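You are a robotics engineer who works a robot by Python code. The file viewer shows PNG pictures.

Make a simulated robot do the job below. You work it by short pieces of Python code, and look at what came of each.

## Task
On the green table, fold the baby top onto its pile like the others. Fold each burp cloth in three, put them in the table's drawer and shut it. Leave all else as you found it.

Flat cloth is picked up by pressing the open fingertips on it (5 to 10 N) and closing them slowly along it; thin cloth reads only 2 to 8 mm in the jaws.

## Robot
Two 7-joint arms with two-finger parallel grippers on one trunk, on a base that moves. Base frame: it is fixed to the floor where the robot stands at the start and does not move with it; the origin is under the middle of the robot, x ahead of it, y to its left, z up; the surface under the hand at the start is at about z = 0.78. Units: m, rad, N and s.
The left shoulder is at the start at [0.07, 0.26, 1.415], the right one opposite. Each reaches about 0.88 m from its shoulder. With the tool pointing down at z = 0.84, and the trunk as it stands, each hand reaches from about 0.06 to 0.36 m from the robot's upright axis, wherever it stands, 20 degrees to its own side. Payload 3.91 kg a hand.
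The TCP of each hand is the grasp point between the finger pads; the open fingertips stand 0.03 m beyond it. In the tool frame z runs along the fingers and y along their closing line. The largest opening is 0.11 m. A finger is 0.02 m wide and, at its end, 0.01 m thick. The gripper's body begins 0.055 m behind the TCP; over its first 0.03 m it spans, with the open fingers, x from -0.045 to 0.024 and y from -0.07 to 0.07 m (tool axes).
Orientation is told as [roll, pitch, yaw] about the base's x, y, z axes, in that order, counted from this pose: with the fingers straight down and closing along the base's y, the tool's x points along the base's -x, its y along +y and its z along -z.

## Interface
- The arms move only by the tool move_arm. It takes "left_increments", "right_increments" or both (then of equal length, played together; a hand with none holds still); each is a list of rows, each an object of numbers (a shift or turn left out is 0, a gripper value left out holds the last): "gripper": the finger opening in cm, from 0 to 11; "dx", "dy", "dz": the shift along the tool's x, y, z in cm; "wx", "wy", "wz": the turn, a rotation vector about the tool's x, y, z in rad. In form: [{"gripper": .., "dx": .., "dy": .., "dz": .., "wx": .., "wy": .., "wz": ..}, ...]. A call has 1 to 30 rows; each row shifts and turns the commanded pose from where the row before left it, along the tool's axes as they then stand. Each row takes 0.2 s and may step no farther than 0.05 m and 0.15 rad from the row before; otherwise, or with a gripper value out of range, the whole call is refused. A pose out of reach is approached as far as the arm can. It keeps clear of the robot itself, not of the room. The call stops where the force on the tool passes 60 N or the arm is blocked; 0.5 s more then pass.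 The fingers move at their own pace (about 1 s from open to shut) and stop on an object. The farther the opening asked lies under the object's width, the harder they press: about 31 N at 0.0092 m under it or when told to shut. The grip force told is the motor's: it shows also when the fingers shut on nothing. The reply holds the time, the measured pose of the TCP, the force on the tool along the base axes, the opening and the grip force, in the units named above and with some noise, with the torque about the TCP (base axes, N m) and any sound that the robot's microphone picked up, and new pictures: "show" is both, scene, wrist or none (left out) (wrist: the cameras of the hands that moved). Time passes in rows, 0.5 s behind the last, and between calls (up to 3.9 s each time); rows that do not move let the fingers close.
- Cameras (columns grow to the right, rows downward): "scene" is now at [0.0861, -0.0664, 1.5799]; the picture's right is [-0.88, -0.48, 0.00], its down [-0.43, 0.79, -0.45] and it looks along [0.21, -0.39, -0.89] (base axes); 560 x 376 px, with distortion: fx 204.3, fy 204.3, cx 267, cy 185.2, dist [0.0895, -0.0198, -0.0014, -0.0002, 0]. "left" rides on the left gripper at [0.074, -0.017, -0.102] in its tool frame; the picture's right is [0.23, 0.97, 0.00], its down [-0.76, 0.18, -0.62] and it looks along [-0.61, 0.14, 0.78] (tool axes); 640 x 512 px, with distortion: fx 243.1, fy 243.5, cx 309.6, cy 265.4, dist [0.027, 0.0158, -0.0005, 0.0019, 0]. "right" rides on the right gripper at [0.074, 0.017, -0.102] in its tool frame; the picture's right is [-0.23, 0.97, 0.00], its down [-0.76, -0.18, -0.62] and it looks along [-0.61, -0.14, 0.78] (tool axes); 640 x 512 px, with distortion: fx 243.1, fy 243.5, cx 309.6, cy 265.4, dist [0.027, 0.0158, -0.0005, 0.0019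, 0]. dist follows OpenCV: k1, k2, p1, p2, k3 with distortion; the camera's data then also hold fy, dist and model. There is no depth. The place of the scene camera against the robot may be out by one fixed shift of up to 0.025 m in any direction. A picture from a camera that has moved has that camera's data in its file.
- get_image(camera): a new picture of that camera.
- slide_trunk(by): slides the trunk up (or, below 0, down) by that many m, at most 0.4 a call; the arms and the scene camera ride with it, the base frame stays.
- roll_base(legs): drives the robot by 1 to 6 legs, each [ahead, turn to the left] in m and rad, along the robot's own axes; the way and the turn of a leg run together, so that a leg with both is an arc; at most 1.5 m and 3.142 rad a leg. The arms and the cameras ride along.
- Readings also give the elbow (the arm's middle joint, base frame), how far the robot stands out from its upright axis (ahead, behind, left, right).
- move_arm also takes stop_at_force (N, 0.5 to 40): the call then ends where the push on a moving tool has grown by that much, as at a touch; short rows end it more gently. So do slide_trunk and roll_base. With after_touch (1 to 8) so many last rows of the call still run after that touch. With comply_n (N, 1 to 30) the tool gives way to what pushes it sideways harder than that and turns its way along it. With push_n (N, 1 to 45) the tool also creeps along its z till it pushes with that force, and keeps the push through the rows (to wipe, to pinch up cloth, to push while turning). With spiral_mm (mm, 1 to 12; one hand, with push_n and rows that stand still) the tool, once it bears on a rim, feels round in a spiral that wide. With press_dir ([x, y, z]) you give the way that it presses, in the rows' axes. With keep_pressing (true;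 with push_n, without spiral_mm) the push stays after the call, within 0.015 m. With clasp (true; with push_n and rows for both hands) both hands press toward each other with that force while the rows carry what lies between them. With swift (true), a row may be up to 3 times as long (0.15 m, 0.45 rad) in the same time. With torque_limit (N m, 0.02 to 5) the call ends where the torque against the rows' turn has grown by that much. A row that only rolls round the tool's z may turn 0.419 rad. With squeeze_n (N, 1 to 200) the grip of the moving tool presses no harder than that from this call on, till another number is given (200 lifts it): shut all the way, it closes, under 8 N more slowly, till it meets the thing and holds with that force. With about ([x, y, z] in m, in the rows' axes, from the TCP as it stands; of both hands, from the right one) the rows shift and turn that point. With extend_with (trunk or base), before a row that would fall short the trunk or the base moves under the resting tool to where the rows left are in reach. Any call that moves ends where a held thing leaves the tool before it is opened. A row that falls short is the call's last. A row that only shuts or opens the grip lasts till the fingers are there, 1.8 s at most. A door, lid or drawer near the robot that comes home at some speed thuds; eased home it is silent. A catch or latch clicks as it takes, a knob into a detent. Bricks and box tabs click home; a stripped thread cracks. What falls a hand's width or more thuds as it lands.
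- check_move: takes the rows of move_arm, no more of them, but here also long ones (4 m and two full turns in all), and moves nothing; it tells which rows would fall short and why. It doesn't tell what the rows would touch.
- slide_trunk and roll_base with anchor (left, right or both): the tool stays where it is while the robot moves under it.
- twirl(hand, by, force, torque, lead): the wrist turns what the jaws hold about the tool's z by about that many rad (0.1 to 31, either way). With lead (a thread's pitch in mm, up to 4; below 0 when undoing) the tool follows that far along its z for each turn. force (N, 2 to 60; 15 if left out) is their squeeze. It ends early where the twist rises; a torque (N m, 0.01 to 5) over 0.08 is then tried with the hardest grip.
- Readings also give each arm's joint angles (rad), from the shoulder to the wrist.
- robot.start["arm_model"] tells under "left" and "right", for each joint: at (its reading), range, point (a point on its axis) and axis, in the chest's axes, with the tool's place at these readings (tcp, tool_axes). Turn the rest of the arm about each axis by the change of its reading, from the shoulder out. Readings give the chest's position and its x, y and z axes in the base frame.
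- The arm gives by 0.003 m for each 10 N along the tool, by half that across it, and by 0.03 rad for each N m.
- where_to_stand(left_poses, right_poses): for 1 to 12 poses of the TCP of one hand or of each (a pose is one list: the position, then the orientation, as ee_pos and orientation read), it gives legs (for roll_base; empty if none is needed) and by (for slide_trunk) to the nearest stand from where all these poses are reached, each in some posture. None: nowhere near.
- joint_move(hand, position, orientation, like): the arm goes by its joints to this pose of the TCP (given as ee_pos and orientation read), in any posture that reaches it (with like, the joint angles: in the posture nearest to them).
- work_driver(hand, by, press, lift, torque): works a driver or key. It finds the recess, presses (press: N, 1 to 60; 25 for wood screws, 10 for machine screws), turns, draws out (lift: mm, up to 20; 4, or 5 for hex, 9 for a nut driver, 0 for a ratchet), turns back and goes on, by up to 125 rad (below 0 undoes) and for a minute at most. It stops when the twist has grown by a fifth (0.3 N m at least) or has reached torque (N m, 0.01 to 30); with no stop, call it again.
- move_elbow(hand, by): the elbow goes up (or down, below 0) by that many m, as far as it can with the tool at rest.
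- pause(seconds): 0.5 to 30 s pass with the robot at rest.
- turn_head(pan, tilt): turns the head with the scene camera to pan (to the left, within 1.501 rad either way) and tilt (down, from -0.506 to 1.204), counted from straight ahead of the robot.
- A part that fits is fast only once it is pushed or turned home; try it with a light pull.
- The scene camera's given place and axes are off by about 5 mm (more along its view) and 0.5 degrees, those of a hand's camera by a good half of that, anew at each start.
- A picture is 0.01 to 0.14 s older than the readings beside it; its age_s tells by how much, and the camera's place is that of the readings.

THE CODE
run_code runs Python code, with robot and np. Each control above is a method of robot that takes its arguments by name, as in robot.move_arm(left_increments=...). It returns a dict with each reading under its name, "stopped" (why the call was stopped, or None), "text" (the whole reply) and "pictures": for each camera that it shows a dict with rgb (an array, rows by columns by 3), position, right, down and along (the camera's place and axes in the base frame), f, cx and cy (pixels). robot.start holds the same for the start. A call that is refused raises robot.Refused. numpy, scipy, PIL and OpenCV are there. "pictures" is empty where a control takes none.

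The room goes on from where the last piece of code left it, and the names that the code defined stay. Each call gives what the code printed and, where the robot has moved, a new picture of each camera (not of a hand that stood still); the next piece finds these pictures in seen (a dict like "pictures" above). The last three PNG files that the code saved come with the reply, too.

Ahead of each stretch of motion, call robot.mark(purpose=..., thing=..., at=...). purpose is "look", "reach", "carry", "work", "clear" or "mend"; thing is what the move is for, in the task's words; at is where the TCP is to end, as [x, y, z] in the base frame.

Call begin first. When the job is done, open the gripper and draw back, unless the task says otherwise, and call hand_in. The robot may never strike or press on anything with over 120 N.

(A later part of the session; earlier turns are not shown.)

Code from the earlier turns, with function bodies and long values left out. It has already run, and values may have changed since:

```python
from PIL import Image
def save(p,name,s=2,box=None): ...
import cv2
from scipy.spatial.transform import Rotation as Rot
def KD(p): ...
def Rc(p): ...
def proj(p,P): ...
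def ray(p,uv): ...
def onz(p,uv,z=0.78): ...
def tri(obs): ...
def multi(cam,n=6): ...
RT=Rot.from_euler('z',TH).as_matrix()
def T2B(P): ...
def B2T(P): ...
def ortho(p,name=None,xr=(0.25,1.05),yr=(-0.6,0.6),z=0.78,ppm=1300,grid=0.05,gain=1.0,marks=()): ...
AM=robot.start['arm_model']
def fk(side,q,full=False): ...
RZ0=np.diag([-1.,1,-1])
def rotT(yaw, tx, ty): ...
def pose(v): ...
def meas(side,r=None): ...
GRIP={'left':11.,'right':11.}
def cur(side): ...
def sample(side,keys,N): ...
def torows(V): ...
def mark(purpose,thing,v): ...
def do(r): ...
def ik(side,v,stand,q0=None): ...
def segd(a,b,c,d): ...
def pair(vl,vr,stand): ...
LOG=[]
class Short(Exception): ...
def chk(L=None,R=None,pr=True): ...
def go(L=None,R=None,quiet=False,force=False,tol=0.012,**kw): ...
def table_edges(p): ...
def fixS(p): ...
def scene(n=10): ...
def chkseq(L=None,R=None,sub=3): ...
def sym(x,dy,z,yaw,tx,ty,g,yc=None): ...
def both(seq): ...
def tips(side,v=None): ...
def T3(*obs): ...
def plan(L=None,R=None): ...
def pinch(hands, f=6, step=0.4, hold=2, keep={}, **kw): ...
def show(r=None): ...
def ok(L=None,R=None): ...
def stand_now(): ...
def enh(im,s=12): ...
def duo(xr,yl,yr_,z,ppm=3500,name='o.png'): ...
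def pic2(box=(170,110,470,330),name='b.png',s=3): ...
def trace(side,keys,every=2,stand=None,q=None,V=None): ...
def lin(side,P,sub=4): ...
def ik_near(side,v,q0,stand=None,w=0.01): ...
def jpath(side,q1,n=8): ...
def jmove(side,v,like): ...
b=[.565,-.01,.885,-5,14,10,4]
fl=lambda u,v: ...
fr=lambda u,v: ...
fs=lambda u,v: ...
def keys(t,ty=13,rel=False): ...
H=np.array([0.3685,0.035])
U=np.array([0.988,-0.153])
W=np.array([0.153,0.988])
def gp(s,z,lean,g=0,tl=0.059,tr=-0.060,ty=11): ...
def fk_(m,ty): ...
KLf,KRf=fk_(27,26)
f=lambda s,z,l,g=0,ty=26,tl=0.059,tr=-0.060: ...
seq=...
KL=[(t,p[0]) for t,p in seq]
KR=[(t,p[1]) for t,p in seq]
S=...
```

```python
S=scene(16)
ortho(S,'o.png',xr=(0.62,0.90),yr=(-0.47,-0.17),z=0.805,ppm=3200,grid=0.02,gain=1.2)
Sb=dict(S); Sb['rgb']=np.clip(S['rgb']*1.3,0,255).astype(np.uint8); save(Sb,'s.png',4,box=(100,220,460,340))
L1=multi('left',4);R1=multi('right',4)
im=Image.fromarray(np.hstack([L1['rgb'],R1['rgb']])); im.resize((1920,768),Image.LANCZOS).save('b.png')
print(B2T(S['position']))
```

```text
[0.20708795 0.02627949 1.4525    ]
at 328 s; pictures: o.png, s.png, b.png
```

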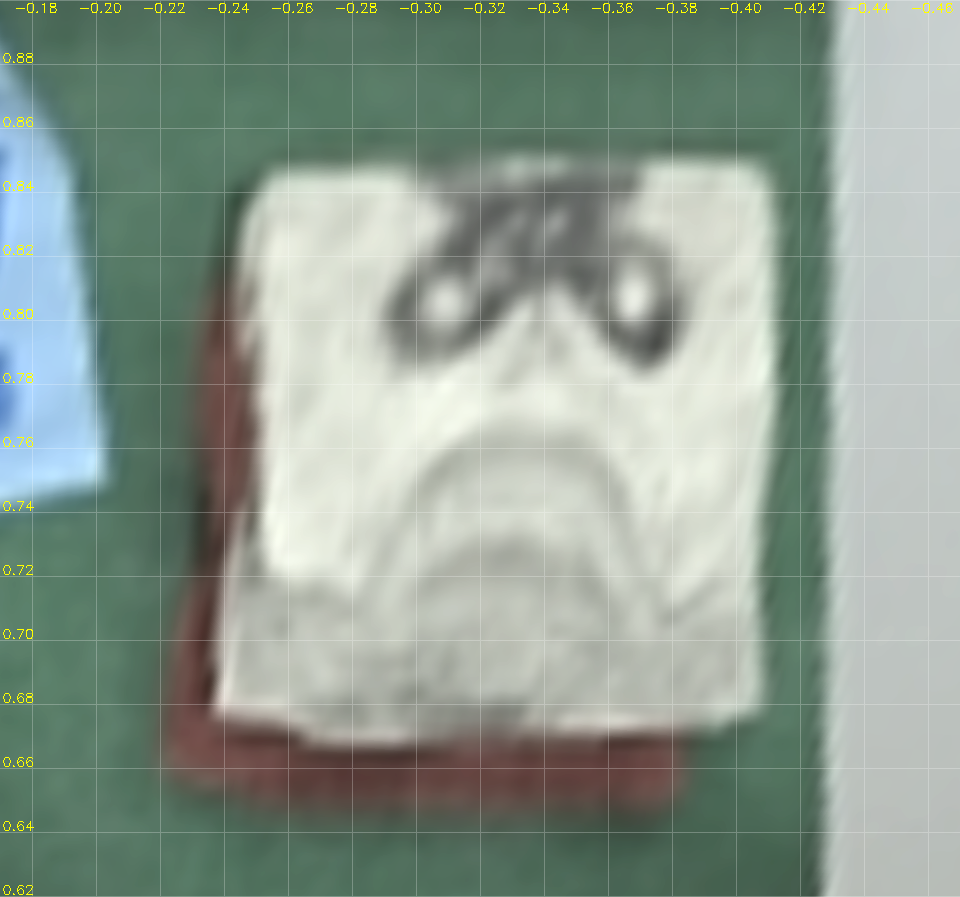

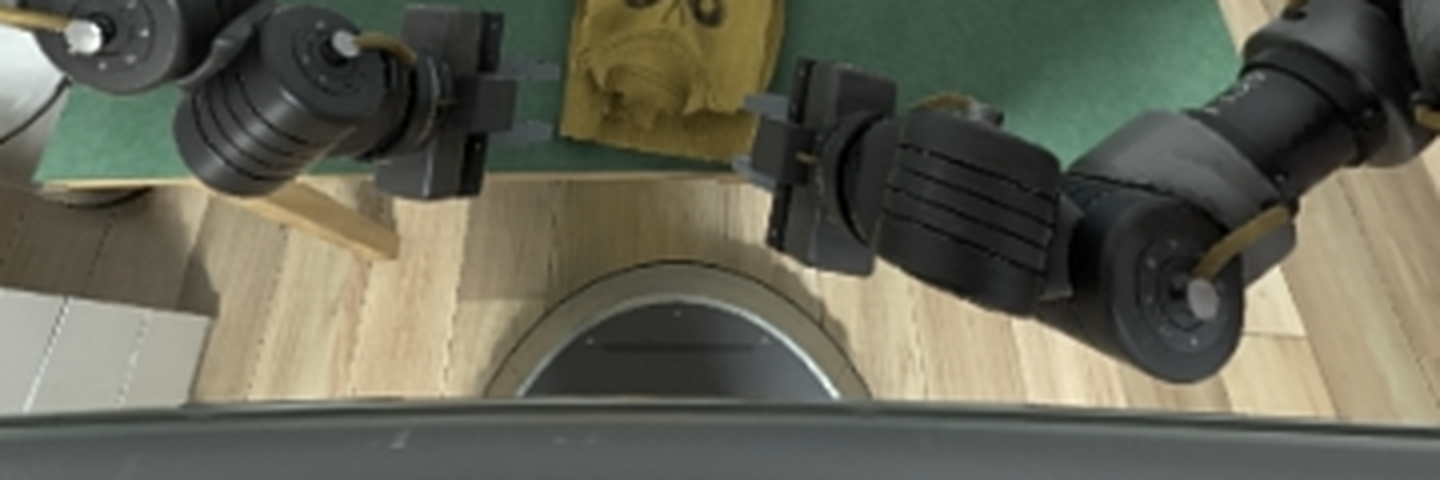

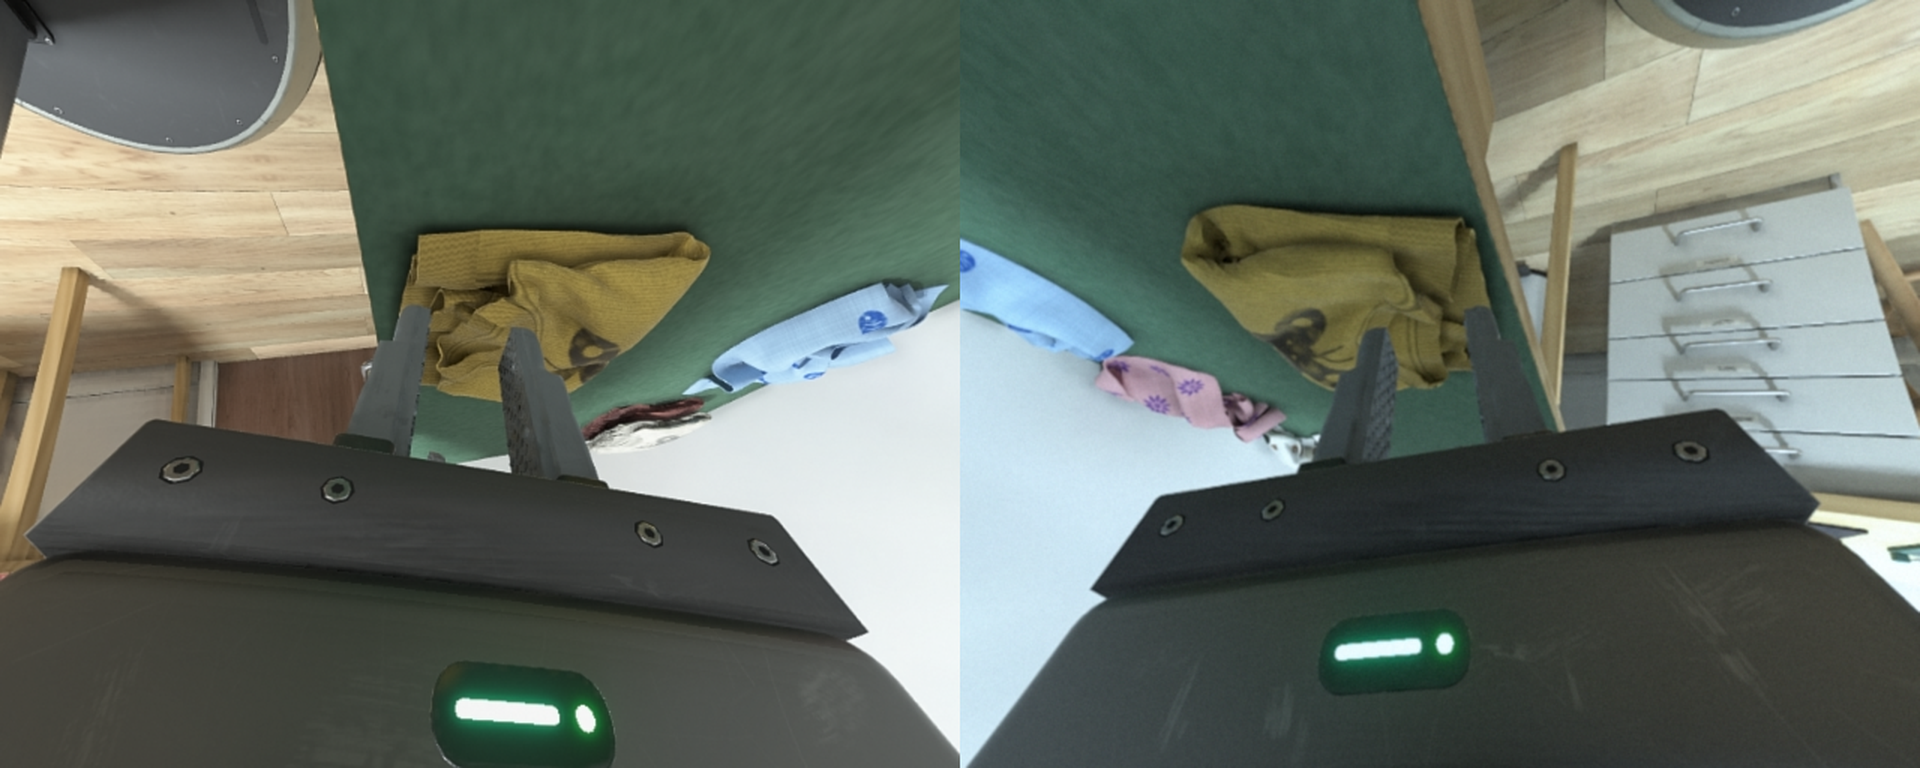

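```python
print('right leg foot',B2T(onz(L1,np.array([[62/1.5,267/1.5],[86/1.5,270/1.5],[176/1.5,357/1.5]]),0.0)).round(3))
print('left leg foot',B2T(onz(R1,np.array([[(1575-960)/1.5,143/1.5]]),0.0)).round(3),B2T(onz(S,np.array([[100+395/4,220+258/4]]),0.0)).round(3))
for z in (0.2,0.25,0.3,0.35): print(z,'column',B2T(onz(L1,np.array([[52/1.5,42/1.5]]),z)).round(3),'rim',B2T(onz(L1,np.array([[290/1.5,40/1.5],[170/1.5,152/1.5]]),z)).round(3).tolist(), B2T(onz(S,np.array([[100+677/4,220+300/4]]),z)).round(3))
def e6(v):
    p,R=pose(np.array(v,float)); return [float(x) for x in np.r_[p,Rot.from_matrix(R@RZ0).as_euler('xyz')]]
Lp=[[0.745,-0.281,0.825,0,10,-24],[0.81,-0.281,0.92,0,15,-24]]; Rp=[[0.745,-0.371,0.825,0,10,24],[0.81,-0.371,0.92,0,15,24]]
r=robot.where_to_stand(left_poses=[e6(v) for v in Lp],right_poses=[e6(v) for v in Rp]); print(r['text'])
for st in ((0.17,-0.10,-18,1.28),(0.19,-0.12,-20,1.28),(0.19,-0.12,-30,1.28),(0.21,-0.12,-25,1.28)):
    print(st)
    for v in Lp: q,e=ik_near('left',v,[1.15,0.38,-1.6,1.54,-1.17,-0.36,2.42],stand=st); print('  L',q.round(2),round(e,3))
    for v in Rp: q,e=ik_near('right',v,[1.15,0.38,-1.6,1.54,-1.17,-0.36,2.42],stand=st); print('  R',q.round(2),round(e,3))
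```

```text
right leg foot [[-0.464 -0.717  0.   ]
 [-0.422 -0.729  0.   ]
 [-0.467 -1.211  0.   ]]
left leg foot [[0.387 0.457 0.   ]] [[0.396 0.456 0.   ]]
0.2 column [[-0.004 -0.129  0.2  ]] rim [[0.289, -0.099, 0.2], [0.048, -0.258, 0.2]] [[0.317 0.013 0.2  ]]
0.25 column [[ 0.021 -0.104  0.25 ]] rim [[0.294, -0.075, 0.25], [0.069, -0.224, 0.25]] [[0.312 0.014 0.25 ]]
0.3 column [[ 0.047 -0.078  0.3  ]] rim [[0.299, -0.052, 0.3], [0.091, -0.189, 0.3]] [[0.308 0.014 0.3  ]]
0.35 column [[ 0.072 -0.053  0.35 ]] rim [[0.304, -0.029, 0.35], [0.113, -0.155, 0.35]] [[0.303 0.015 0.35 ]]
legs: [[0.0, -0.785], [0.2121, 0.0], [0.0, 0.785]]
by: -0.1
(0.17, -0.1, -18, 1.28)
  L [ 1.12  0.22 -1.44  1.3  -0.96 -0.46  2.69] 0.0
  L [ 1.29  0.23 -1.4   1.27 -1.08 -0.4   2.72] 0.0
  R [ 1.26  0.25 -1.63  0.95 -0.97  0.17  1.94] 0.0
  R [ 1.44  0.17 -1.66  0.82 -1.    0.28  1.96] 0.0
(0.19, -0.12, -20, 1.28)
  L [ 1.09  0.33 -1.43  1.48 -0.99 -0.52  2.78] 0.0
  L [ 1.27  0.34 -1.39  1.46 -1.12 -0.46  2.83] 0.0
  R [ 1.24  0.23 -1.6   1.04 -0.99  0.09  1.98] 0.0
  R [ 1.41  0.16 -1.59  0.93 -1.03  0.18  2.  ] 0.0
(0.19, -0.12, -30, 1.28)
  L [ 1.05  0.56 -1.42  1.68 -0.98 -0.58  2.91] 0.0
  L [ 1.24  0.59 -1.38  1.69 -1.14 -0.5   2.98] 0.0
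  R [ 1.32 -0.11 -1.88  0.68 -0.88  0.39  1.96] 0.0
  R [ 1.5  -0.21 -2.08  0.57 -0.75  0.63  2.15] 0.0
(0.21, -0.12, -25, 1.28)
  L [ 1.06  0.44 -1.43  1.65 -1.01 -0.6   2.9 ] 0.0
  L [ 1.25  0.47 -1.39  1.65 -1.16 -0.52  2.98] 0.0
  R [ 1.25  0.14 -1.62  1.01 -0.99  0.1   1.96] 0.0
  R [ 1.41  0.07 -1.61  0.9  -1.03  0.2   1.98] 0.0
at 328 s; pictures: scene
```

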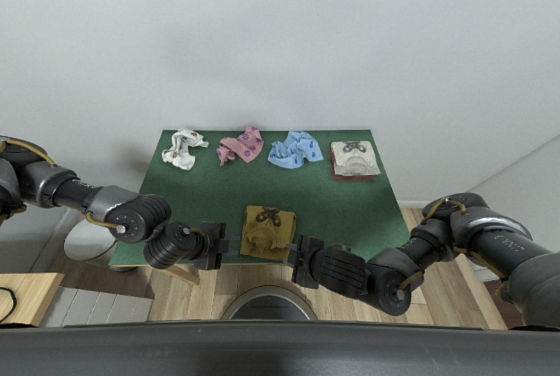

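```python
def arc(st,d,a):
    x,y,h,zc=st; h=np.radians(h); 
    if abs(a)<1e-6: return (x+d*np.cos(h),y+d*np.sin(h),np.degrees(h),zc)
    r=d/a; return (x+r*(np.sin(h+a)-np.sin(h)),y-r*(np.cos(h+a)-np.cos(h)),np.degrees(h+a),zc)
for d,a in ((0.16,-0.52),(0.18,-0.40),(0.20,-0.35),(0.20,-0.45)):
    st=arc(stand_now(),d,a); print(d,a,np.round(st,3))
    for v in Lp: q,e=ik_near('left',v,[1.15,0.38,-1.6,1.54,-1.17,-0.36,2.42],stand=st); print('  L',q.round(2),round(e,3))
    for v in Rp: q,e=ik_near('right',v,[1.15,0.38,-1.6,1.54,-1.17,-0.36,2.42],stand=st); print('  R',q.round(2),round(e,3))
def sp(s,t,z,lean,ty,g):
    a=H+s*U+t[0]*W; b=H+s*U+t[1]*W; la=lean*U-ty*W; lb=lean*U+ty*W
    return [a[0],a[1],z,-9,la[0],la[1],g],[b[0],b[1],z,-9,lb[0],lb[1],g]
for lean in (0,10,20):
    a,b=sp(0.075,(0.07,-0.08),0.84,lean,22,4.5); a2,b2=sp(0.075,(0.065,-0.075),0.79,lean,22,4.5); a3,b3=sp(0.12,(0.045,-0.055),0.92,lean,22,0)
    print(lean); chk([(10,a),(13,a2),(20,a3)],[(10,b),(13,b2),(20,b3)])
a,b=sp(0.075,(0.07,-0.08),0.84,10,22,4.5)
trace('left',[(12,a)],4); trace('right',[(12,b)],4)
```

```text
0.16 -0.52 [  0.232  -0.031 -29.737   1.279]
  L [ 1.07  0.31 -1.42  1.53 -1.04 -0.65  2.99] 0.0
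  L [ 1.15  0.32 -1.18  1.52 -1.31 -0.67  3.  ] 0.0
  R [ 1.3   0.14 -1.74  0.87 -0.97  0.3   1.82] 0.0
  R [ 1.48  0.05 -1.82  0.76 -0.95  0.45  1.89] 0.0
0.18 -0.4 [  0.254  -0.026 -22.861   1.279]
  L [ 1.07  0.14 -1.44  1.43 -1.04 -0.65  2.94] 0.0
  L [ 1.23  0.16 -1.34  1.43 -1.22 -0.61  3.  ] 0.0
  R [ 1.23  0.44 -1.57  1.21 -1.02  0.1   1.89] 0.0
  R [ 1.38  0.38 -1.53  1.13 -1.08  0.16  1.92] 0.0
0.2 -0.35 [  0.275  -0.025 -19.996   1.279]
  L [ 1.06  0.07 -1.45  1.42 -1.05 -0.67  2.94] 0.0
  L [ 1.21  0.08 -1.31  1.42 -1.25 -0.65  3.  ] 0.0
  R [ 1.18  0.57 -1.53  1.39 -1.01  0.04  1.95] 0.0
  R [ 1.34  0.52 -1.47  1.33 -1.1   0.08  1.99] 0.0
0.2 -0.45 [  0.272  -0.035 -25.726   1.279]
  L [ 1.    0.21 -1.35  1.55 -1.12 -0.75  3.  ] 0.0
  L [ 1.04  0.18 -1.02  1.54 -1.47 -0.82  3.  ] 0.002
  R [ 1.22  0.4  -1.57  1.25 -1.02  0.07  1.91] 0.0
  R [ 1.37  0.34 -1.52  1.17 -1.09  0.13  1.94] 0.0
0
needs 34 rows
Traceback (most recent call last):
  File "code107", line 14, in <module>
    print(lean); chk([(10,a),(13,a2),(20,a3)],[(10,b),(13,b2),(20,b3)])
                 ~~~^^^^^^^^^^^^^^^^^^^^^^^^^^^^^^^^^^^^^^^^^^^^^^^^^^^
  File "code9", line 4, in chk
    out,Vs=plan(L,R); t=robot.check_move(**out)['text']
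                        ~~~~~~~~~~~~~~~~^^^^^^^
Refused: the rows must be a list of 1 to 30 entries
at 328 s; pictures: none, as the robot has not moved
```

```python
def gortho(p,name,z,sr=(-0.02,0.2),tr=(-0.12,0.12),ppm=3800,gain=1.2,marks=()):
    ss=np.arange(sr[1],sr[0],-1/ppm); ts=np.arange(tr[1],tr[0],-1/ppm); A,B=np.meshgrid(ss,ts,indexing='ij')
    P=H+A[...,None]*U+B[...,None]*W; uv=proj(p,T2B(np.concatenate([P,np.full(A.shape+(1,),z)],-1))).astype(np.float32)
    im=np.clip(cv2.remap(p['rgb'],uv[...,0],uv[...,1],cv2.INTER_CUBIC)*float(gain),0,255).astype(np.uint8); ov=im.copy()
    for s in np.arange(np.ceil(sr[0]/.02)*.02,sr[1],.02): r_=int((sr[1]-s)*ppm); cv2.line(ov,(0,r_),(im.shape[1],r_),(255,255,255),1); cv2.putText(im,'%.2f'%s,(2,r_-2),0,0.45,(255,255,0),1)
    for t in np.arange(np.ceil(tr[0]/.02)*.02,tr[1],.02): c_=int((tr[1]-t)*ppm); cv2.line(ov,(c_,0),(c_,im.shape[0]),(255,255,255),1); cv2.putText(im,'%.2f'%t,(c_-18,12),0,0.45,(255,255,0),1)
    im=cv2.addWeighted(ov,0.25,im,0.75,0)
    for m in marks: d=np.array(m[:2])-H; cv2.circle(im,(int((tr[1]-d@W)*ppm),int((sr[1]-d@U)*ppm)),5,(255,0,0),1)
    if name: Image.fromarray(im).save(name)
    return im
Image.fromarray(np.hstack([gortho(L1,None,0.787,tr=(-0.02,0.12)),gortho(R1,None,0.787,tr=(-0.12,0.02),gain=1.5)])).save('b.png')
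gortho(S,'s.png',0.80,gain=1.7)
a,b=sp(0.075,(0.07,-0.08),0.84,10,22,4.5); a[3]=-20
trace('left',[(12,a)],4); trace('right',[(12,b)],4); chk([(12,a)],[(12,b)])
```

```text
0 [0.39, 0.11, 0.84] [-99.0, 14.0, -29.0] [1.2, 0.64, -2.11, 2.38, -0.42, -0.91, 0.92] elb [0.44, 0.48, 1.15] err 0.000
4 [0.4, 0.1, 0.84] [-85.0, 13.0, -28.0] [1.27, 0.6, -2.13, 2.35, -0.47, -0.85, 1.26] elb [0.46, 0.46, 1.17] err 0.000
8 [0.43, 0.1, 0.84] [-56.0, 10.0, -26.0] [1.35, 0.53, -2.14, 2.28, -0.56, -0.72, 1.92] elb [0.48, 0.44, 1.19] err 0.000
12 [0.45, 0.09, 0.84] [-28.0, 7.0, -24.0] [1.39, 0.49, -2.11, 2.2, -0.64, -0.59, 2.46] elb [0.49, 0.43, 1.2] err 0.000
0 [0.37, -0.04, 0.85] [81.0, 22.0, 23.0] [0.81, 0.45, -2.18, 2.43, 0.97, -1.45, -0.18] elb [0.39, -0.39, 1.02] err 0.000
4 [0.38, -0.04, 0.84] [68.0, 20.0, 23.0] [0.72, 0.42, -2.1, 2.42, 1.3, -1.49, -0.37] elb [0.37, -0.38, 1.0] err 0.000
8 [0.4, -0.05, 0.84] [40.0, 18.0, 22.0] [0.51, 0.4, -1.73, 2.37, 1.47, -1.63, -0.35] elb [0.32, -0.37, 0.96] err 0.000
12 [0.42, -0.05, 0.84] [10.0, 15.0, 21.0] [0.4, 0.36, -1.46, 2.3, 1.47, -1.76, -0.05] elb [0.29, -0.36, 0.94] err 0.000
16 [0.43, -0.06, 0.84] [-8.0, 13.0, 20.0] [0.38, 0.34, -1.36, 2.26, 1.47, -1.84, 0.17] elb [0.29, -0.35, 0.94] err 0.000
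CHECK: every row is in reach
at 328 s; pictures: scene, b.png, s.png
```

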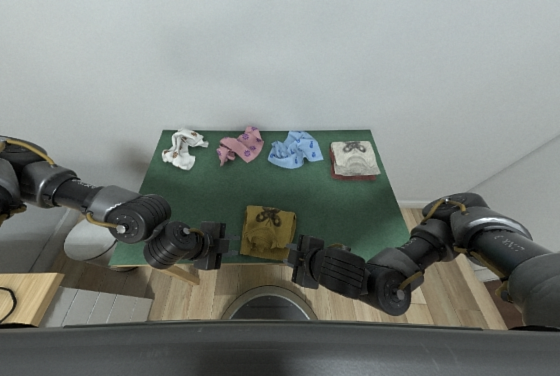

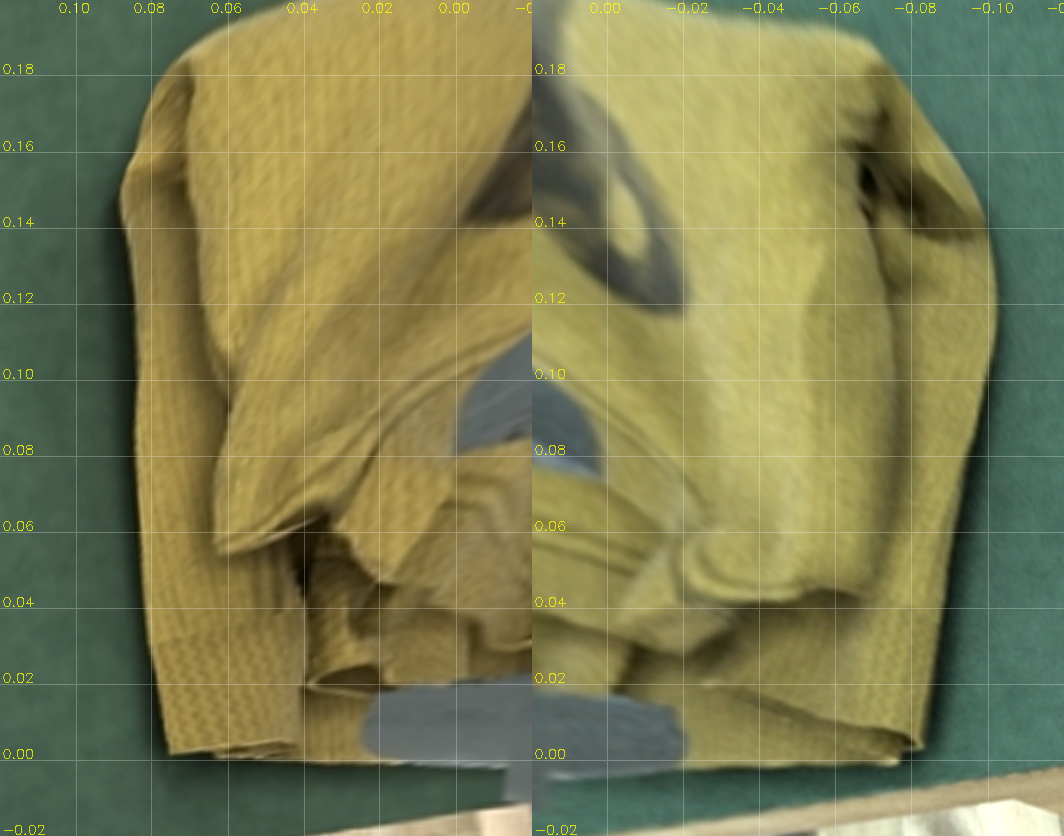

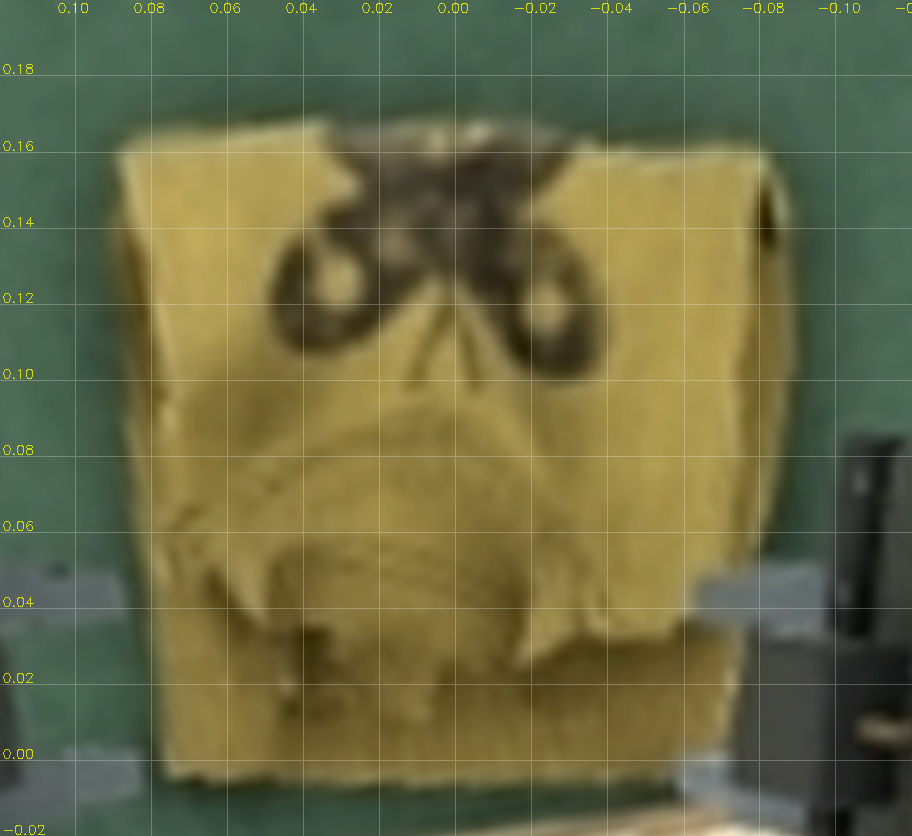

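```python
a,b=sp(0.075,(0.075,-0.085),0.85,8,24,5); a[3]=-21; b[3]=3
q,e=ik_near('right',b,[1.39,0.49,-2.11,2.2,-0.64,-0.59,2.7]); print(np.round(b,3),q.round(2),e)
try: jpath('right',q)
except Exception as ex: print(ex)
trace('right',[(6,[0.44,-0.075,0.86,75,5,24,5]),(16,b)],3)
```

```text
[ 0.43  -0.06   0.85   3.    11.576 22.488  5.   ] [ 0.81  0.48 -1.27  2.27 -1.47 -0.78  3.  ] 0.002733454356163287
  tip [ 0.367 -0.041  0.846] z [ 0.36  0.38 -0.85] elb [ 0.39 -0.39  1.03]
  tip [ 0.379 -0.005  0.866] z [ 0.4   0.48 -0.78] elb [ 0.4  -0.39  1.03]
  tip [0.385 0.022 0.882] z [ 0.41  0.57 -0.72] elb [ 0.4  -0.39  1.03]
  tip [0.386 0.04  0.89 ] z [ 0.38  0.62 -0.68] elb [ 0.4  -0.39  1.03]
  tip [0.388 0.047 0.891] z [ 0.34  0.65 -0.68] elb [ 0.4  -0.39  1.03]
  tip [0.391 0.04  0.884] z [ 0.29  0.65 -0.7 ] elb [ 0.4  -0.39  1.04]
  tip [0.399 0.021 0.872] z [ 0.24  0.6  -0.76] elb [ 0.41 -0.4   1.04]
  tip [ 0.412 -0.013  0.859] z [ 0.21  0.52 -0.83] elb [ 0.41 -0.4   1.04]
  tip [ 0.43  -0.061  0.849] z [ 0.19  0.39 -0.9 ] elb [ 0.41 -0.4   1.05]
0 [0.37, -0.04, 0.85] [81.0, 22.0, 23.0] [0.81, 0.45, -2.18, 2.43, 0.97, -1.45, -0.18] elb [0.39, -0.39, 1.02] err 0.000
3 [0.39, -0.05, 0.85] [80.0, 16.0, 23.0] [0.43, 0.41, -1.59, 2.4, 1.47, -1.68, -1.16] elb [0.3, -0.37, 0.95] err 0.000
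6 [0.43, -0.07, 0.86] [77.0, 7.0, 24.0] [-0.1, -0.15, -0.34, 2.27, 0.45, -2.01, -1.42] elb [0.14, -0.19, 0.91] err 0.003
9 [0.44, -0.07, 0.86] [71.0, 5.0, 24.0] [-0.13, -0.35, -0.1, 2.25, 0.12, -2.01, -1.3] elb [0.14, -0.12, 0.92] err 0.008
12 [0.44, -0.07, 0.86] [51.0, 7.0, 24.0] [-0.1, -0.18, -0.3, 2.26, 0.39, -2.01, -0.97] elb [0.14, -0.17, 0.91] err 0.002
15 [0.43, -0.07, 0.85] [27.0, 9.0, 23.0] [-0.02, 0.05, -0.6, 2.27, 0.76, -1.96, -0.53] elb [0.17, -0.25, 0.9] err 0.000
18 [0.43, -0.06, 0.85] [8.0, 11.0, 23.0] [-0.04, 0.06, -0.64, 2.28, 0.75, -1.9, -0.16] elb [0.16, -0.26, 0.9] err 0.000
at 328 s; pictures: none, as the robot has not moved
```

```python
def sp2(s,tl,tr,z,lean,ty,g,yl=-19,yr=-3):
    a,b=sp(s,(tl,tr),z,lean,ty,g); a[3]=yl; b[3]=yr; return a,b
a0,b0=sp2(0.06,0.085,-0.095,0.848,15,25,4.6,yl=-45,yr=30)
a,b=sp2(0.074,0.074,-0.084,0.822,15,24,4.6)
mark('reach','baby top',a)
KL=[(8,a0),(13,a)];KR=[(8,b0),(13,b)]
if chk(KL,KR):
    go(KL,KR)
    L1,R1=pic2(box=(130,30,510,330),name='b.png',s=2.4)
    Image.fromarray(np.hstack([gortho(L1,None,0.787,tr=(-0.02,0.12),marks=tips('left')),gortho(R1,None,0.787,tr=(-0.12,0.02),gain=1.4,marks=tips('right'))])).save('o.png')
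```

```text
CHECK: every row is in reach
t 331.1 stopped: None | base [0.0791, -0.0091, -0.233] chest z 1.278
  left tip [0.452, 0.095, 0.822] ang [-19.0, 11.0, -26.0] w 0.0441 gf 0.0 F [0.5, -0.7, 0.0] q [1.31, 0.55, -2.11, 2.18, -0.52, -0.67, 2.45] elb [0.47, 0.44, 1.17]
  right tip [0.429, -0.06, 0.822] ang [-3.0, 18.0, 21.0] w 0.0443 gf 0.1 F [-0.2, 0.4, -0.1] q [0.04, 0.22, -0.98, 2.26, 1.2, -1.65, -0.1] elb [0.18, -0.31, 0.9]
at 331 s; pictures: scene, right, left, b.png, o.png
```

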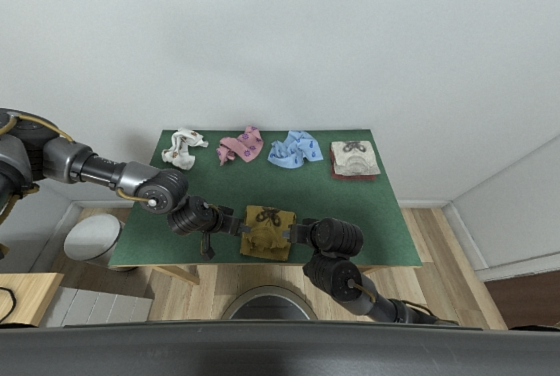

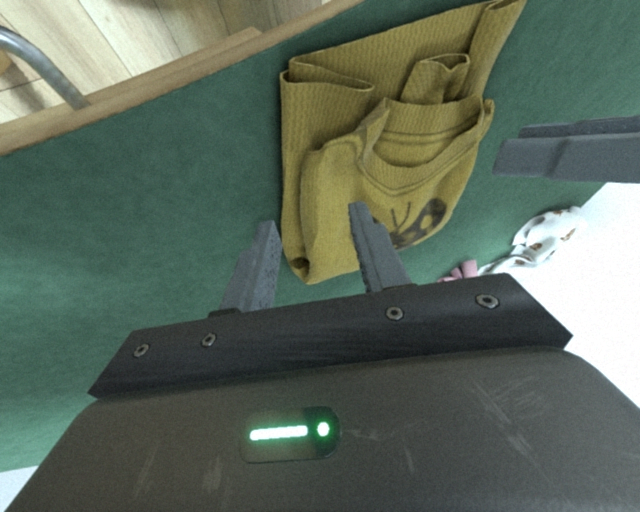

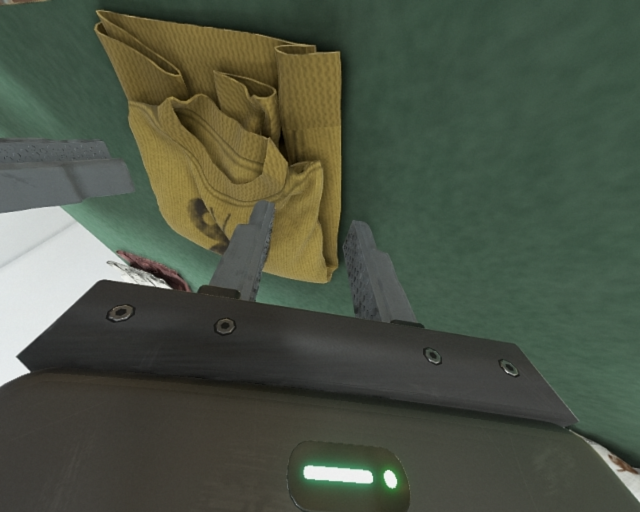

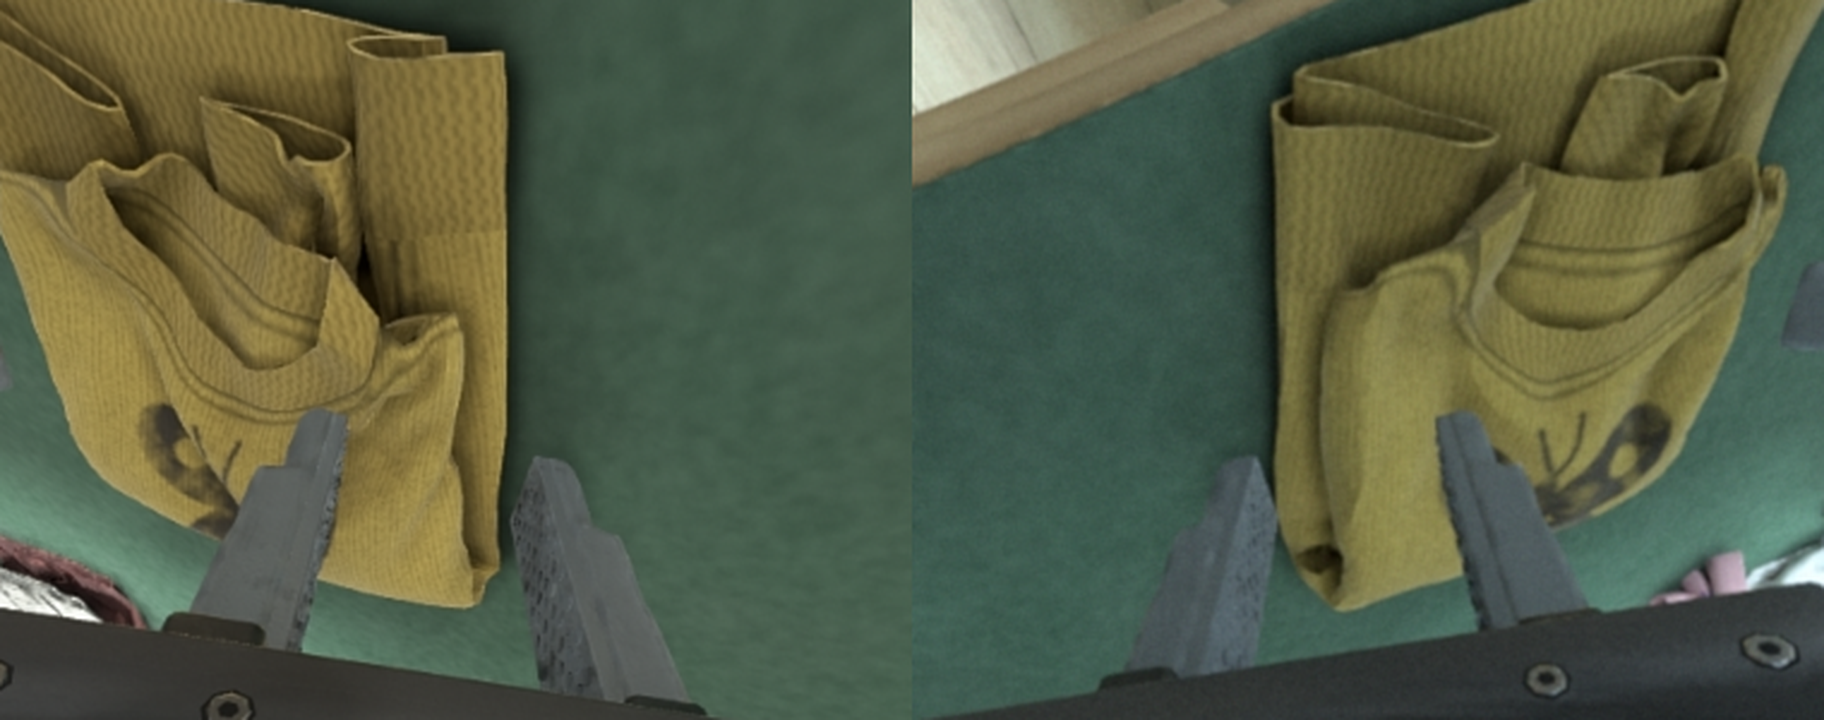

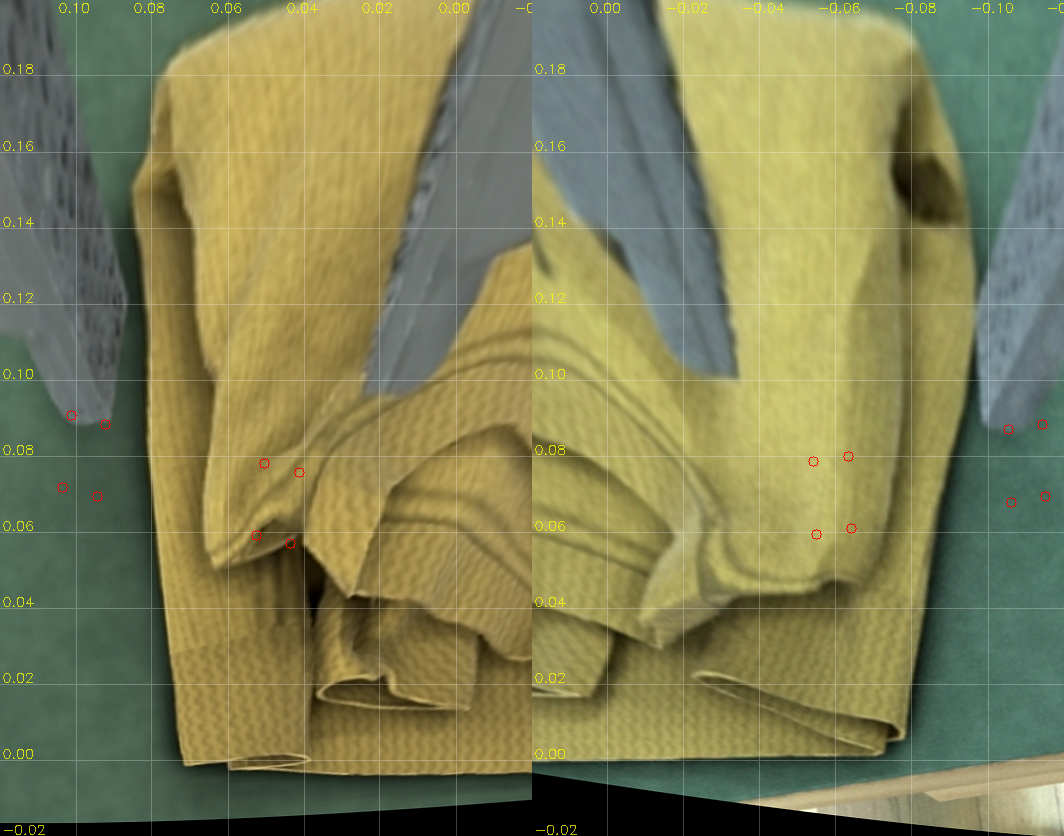

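```python
def scoop(hands,f=5,step=0.5,hold=2,gend=1.35):
    # tilted pinch: the upper finger keeps its place, the lower one stays on the table
    n=int(np.ceil((max(GRIP[s] for s in hands)-gend)/step)); out={}
    for s in hands:
        g=GRIP[s]; gs=[g]*hold+[round(g+(gend-g)*(i+1)/n,2) for i in range(n)]+[0,0]
        M=RT.T@meas(s)[1]; c=M[:,1]*(-np.sign(M[2,1]))
        d=np.array([c[0],c[1],-c[2]]); dl=M.T@d
        eff=[g]+[max(x,0.9) for x in gs]
        out[s+'_increments']=[dict(gripper=x,**dict(zip(('dx','dy','dz'),[float(k) for k in dl*(eff[i+1]-eff[i])/2]))) for i,x in enumerate(gs)]
    r=robot.move_arm(**out,push_n=f); LOG.append(r['text'])
    for s in hands: GRIP[s]=0.
    return do(r)
a,b=sp2(0.078,0.069,-0.078,0.7955,15,24,4.6)
go(L=[(3,a)],R=[(3,b)])
pic2(box=(170,110,470,330),name='a.png',s=3)
mark('reach','baby top',a)
scoop(['left','right'],f=5)
pic2(box=(130,30,510,330),name='b.png',s=2.4)
S=scene(10); gortho(S,'s.png',0.80,gain=1.7)
```

```text
t 332.3 stopped: None | base [0.0791, -0.0091, -0.233] chest z 1.2787
  left tip [0.457, 0.092, 0.795] ang [-19.0, 11.0, -26.0] w 0.0441 gf 0.1 F [0.5, -0.6, -0.4] q [1.24, 0.53, -2.12, 2.09, -0.45, -0.66, 2.36] elb [0.47, 0.44, 1.15]
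  right tip [0.434, -0.054, 0.796] ang [-3.0, 18.0, 21.0] w 0.0443 gf 0.1 F [0.0, 0.4, 0.1] q [-0.12, 0.01, -0.72, 2.15, 1.21, -1.58, -0.45] elb [0.13, -0.23, 0.9]
t 335.1 stopped: None | base [0.0791, -0.0091, -0.233] chest z 1.2787
  left tip [0.449, 0.076, 0.79] ang [-19.0, 11.0, -26.0] w 0.0065 gf 7.8 F [1.0, 0.4, 5.7] q [1.22, 0.49, -2.1, 2.08, -0.46, -0.7, 2.38] elb [0.47, 0.42, 1.14]
  right tip [0.434, -0.036, 0.789] ang [-3.0, 19.0, 22.0] w 0.007 gf 9.7 F [0.2, -0.1, 4.6] q [-0.14, -0.08, -0.68, 2.11, 1.22, -1.52, -0.54] elb [0.12, -0.2, 0.9]
at 335 s; pictures: scene, right, left, a.png, b.png, s.png
```

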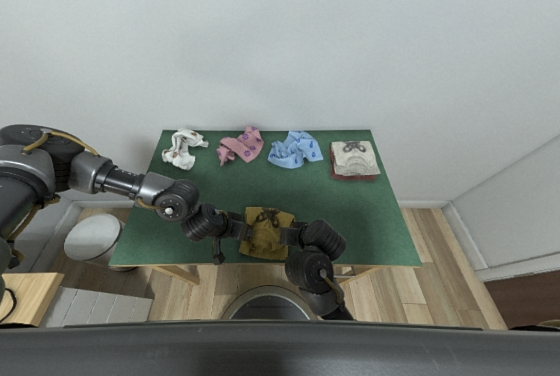

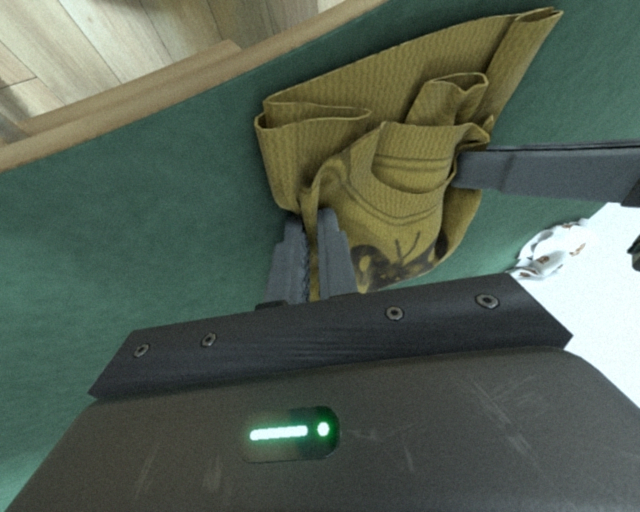

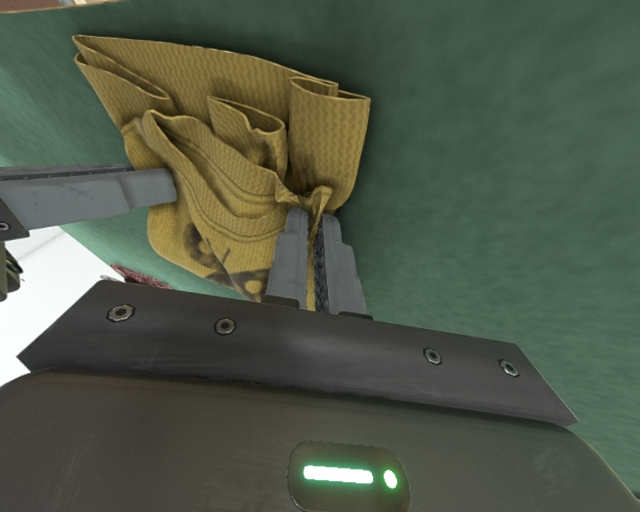

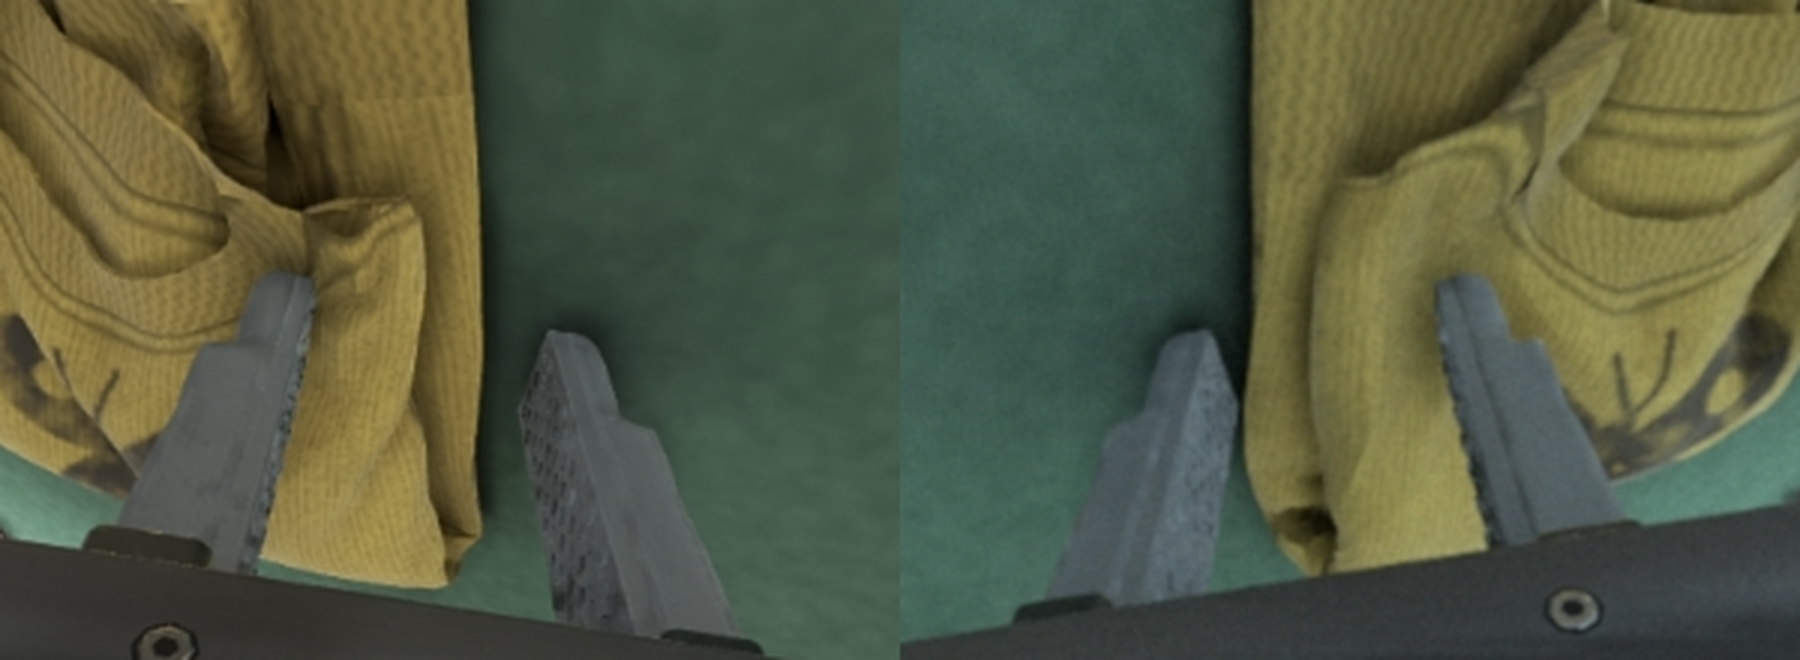

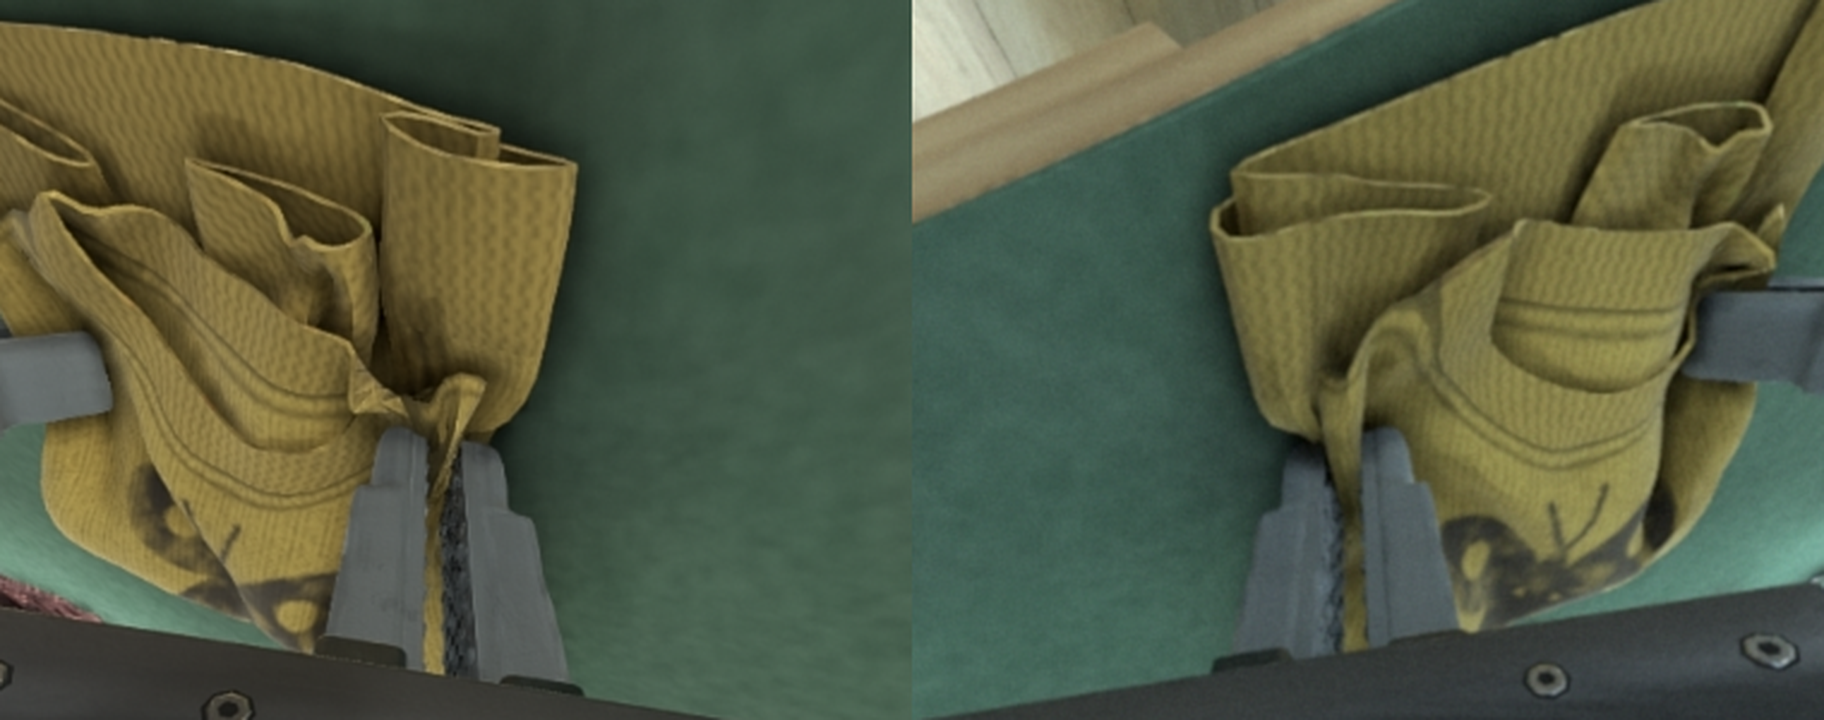

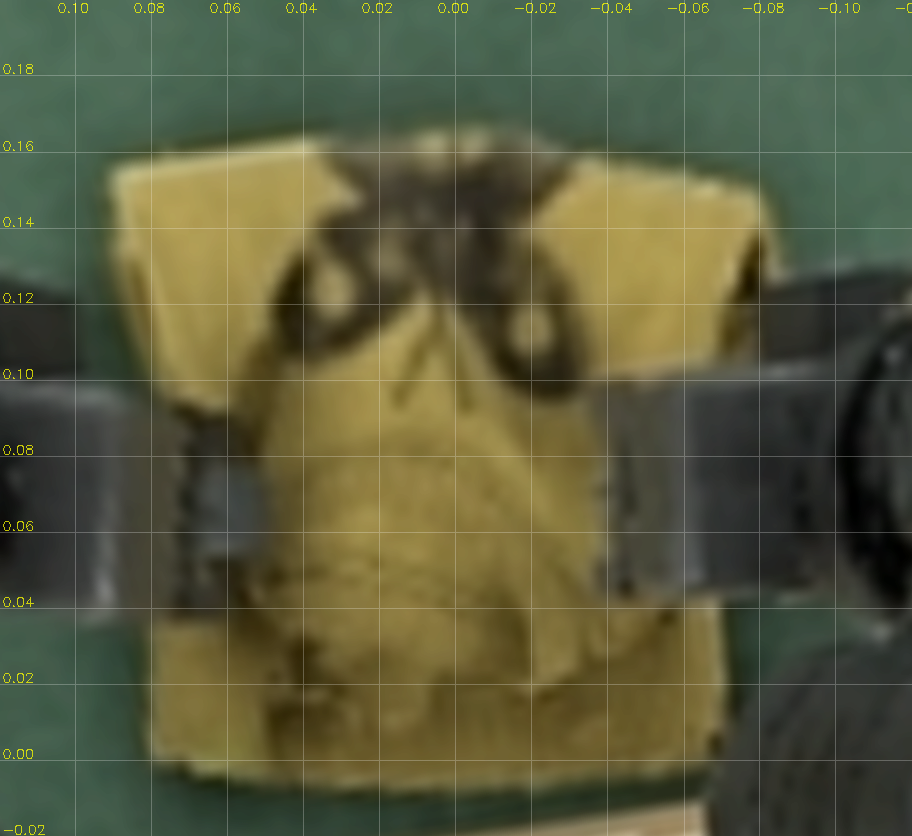

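```python
GL,GR=cur('left'),cur('right'); GC=(GL[:3]+GR[:3])/2; print(GC,(GC[:2]-H)@U,(GC[:2]-H)@W)
def held(c,rot=0,pitch=0,spread=0,g=0):
    # both hands as one body: centre c, turned by rot (deg, about z) and pitched (fingers forward)
    Q=Rot.from_euler('z',rot-8.8,degrees=True).as_matrix()@Rot.from_euler('y',-pitch,degrees=True).as_matrix()@Rot.from_euler('z',8.8,degrees=True).as_matrix()
    out=[]
    for G in (GL,GR):
        d=G[:3]-GC; d=d*(1+spread/np.linalg.norm(d)); p=np.array(c)+Q@d; M=Q@RT.T@rotT(*G[3:6]); z=M[:,2]
        ang=np.arccos(np.clip(-z[2],-1,1)); h=np.hypot(z[0],z[1]); tx,ty=np.degrees(ang)*z[:2]/h
        Y=Rot.from_rotvec(np.radians([ty,-tx,0])).as_matrix().T@M@RZ0; out.append([*p,np.degrees(np.arctan2(Y[1,0],Y[0,0])),tx,ty,g])
    return out
a,b=held(GC+[0.012,0,0.05])
mark('carry','baby top',a)
go(L=[(5,a)],R=[(5,b)])
pic2(box=(130,0,560,330),name='b.png',s=2.1)
S=scene(10); Sb=dict(S); Sb['rgb']=np.clip(S['rgb']*1.6,0,255).astype(np.uint8); save(Sb,'s.png',7,box=(200,180,340,300))
```

```text
[0.44159345 0.01987095 0.78964141] 0.07453107035261618 -0.003764206779681379
t 336.6 stopped: None | base [0.0791, -0.0091, -0.233] chest z 1.2782
  left tip [0.461, 0.076, 0.838] ang [-19.0, 11.0, -26.0] w 0.0059 gf 6.2 F [0.6, -0.5, -0.6] q [1.34, 0.49, -2.07, 2.17, -0.6, -0.66, 2.56] elb [0.49, 0.42, 1.18]
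  right tip [0.447, -0.036, 0.838] ang [-3.0, 19.0, 21.0] w 0.0067 gf 8.7 F [0.1, 0.3, -0.2] q [0.07, 0.18, -0.95, 2.23, 1.0, -1.68, 0.08] elb [0.2, -0.29, 0.9]
at 337 s; pictures: scene, right, left, b.png, s.png
```

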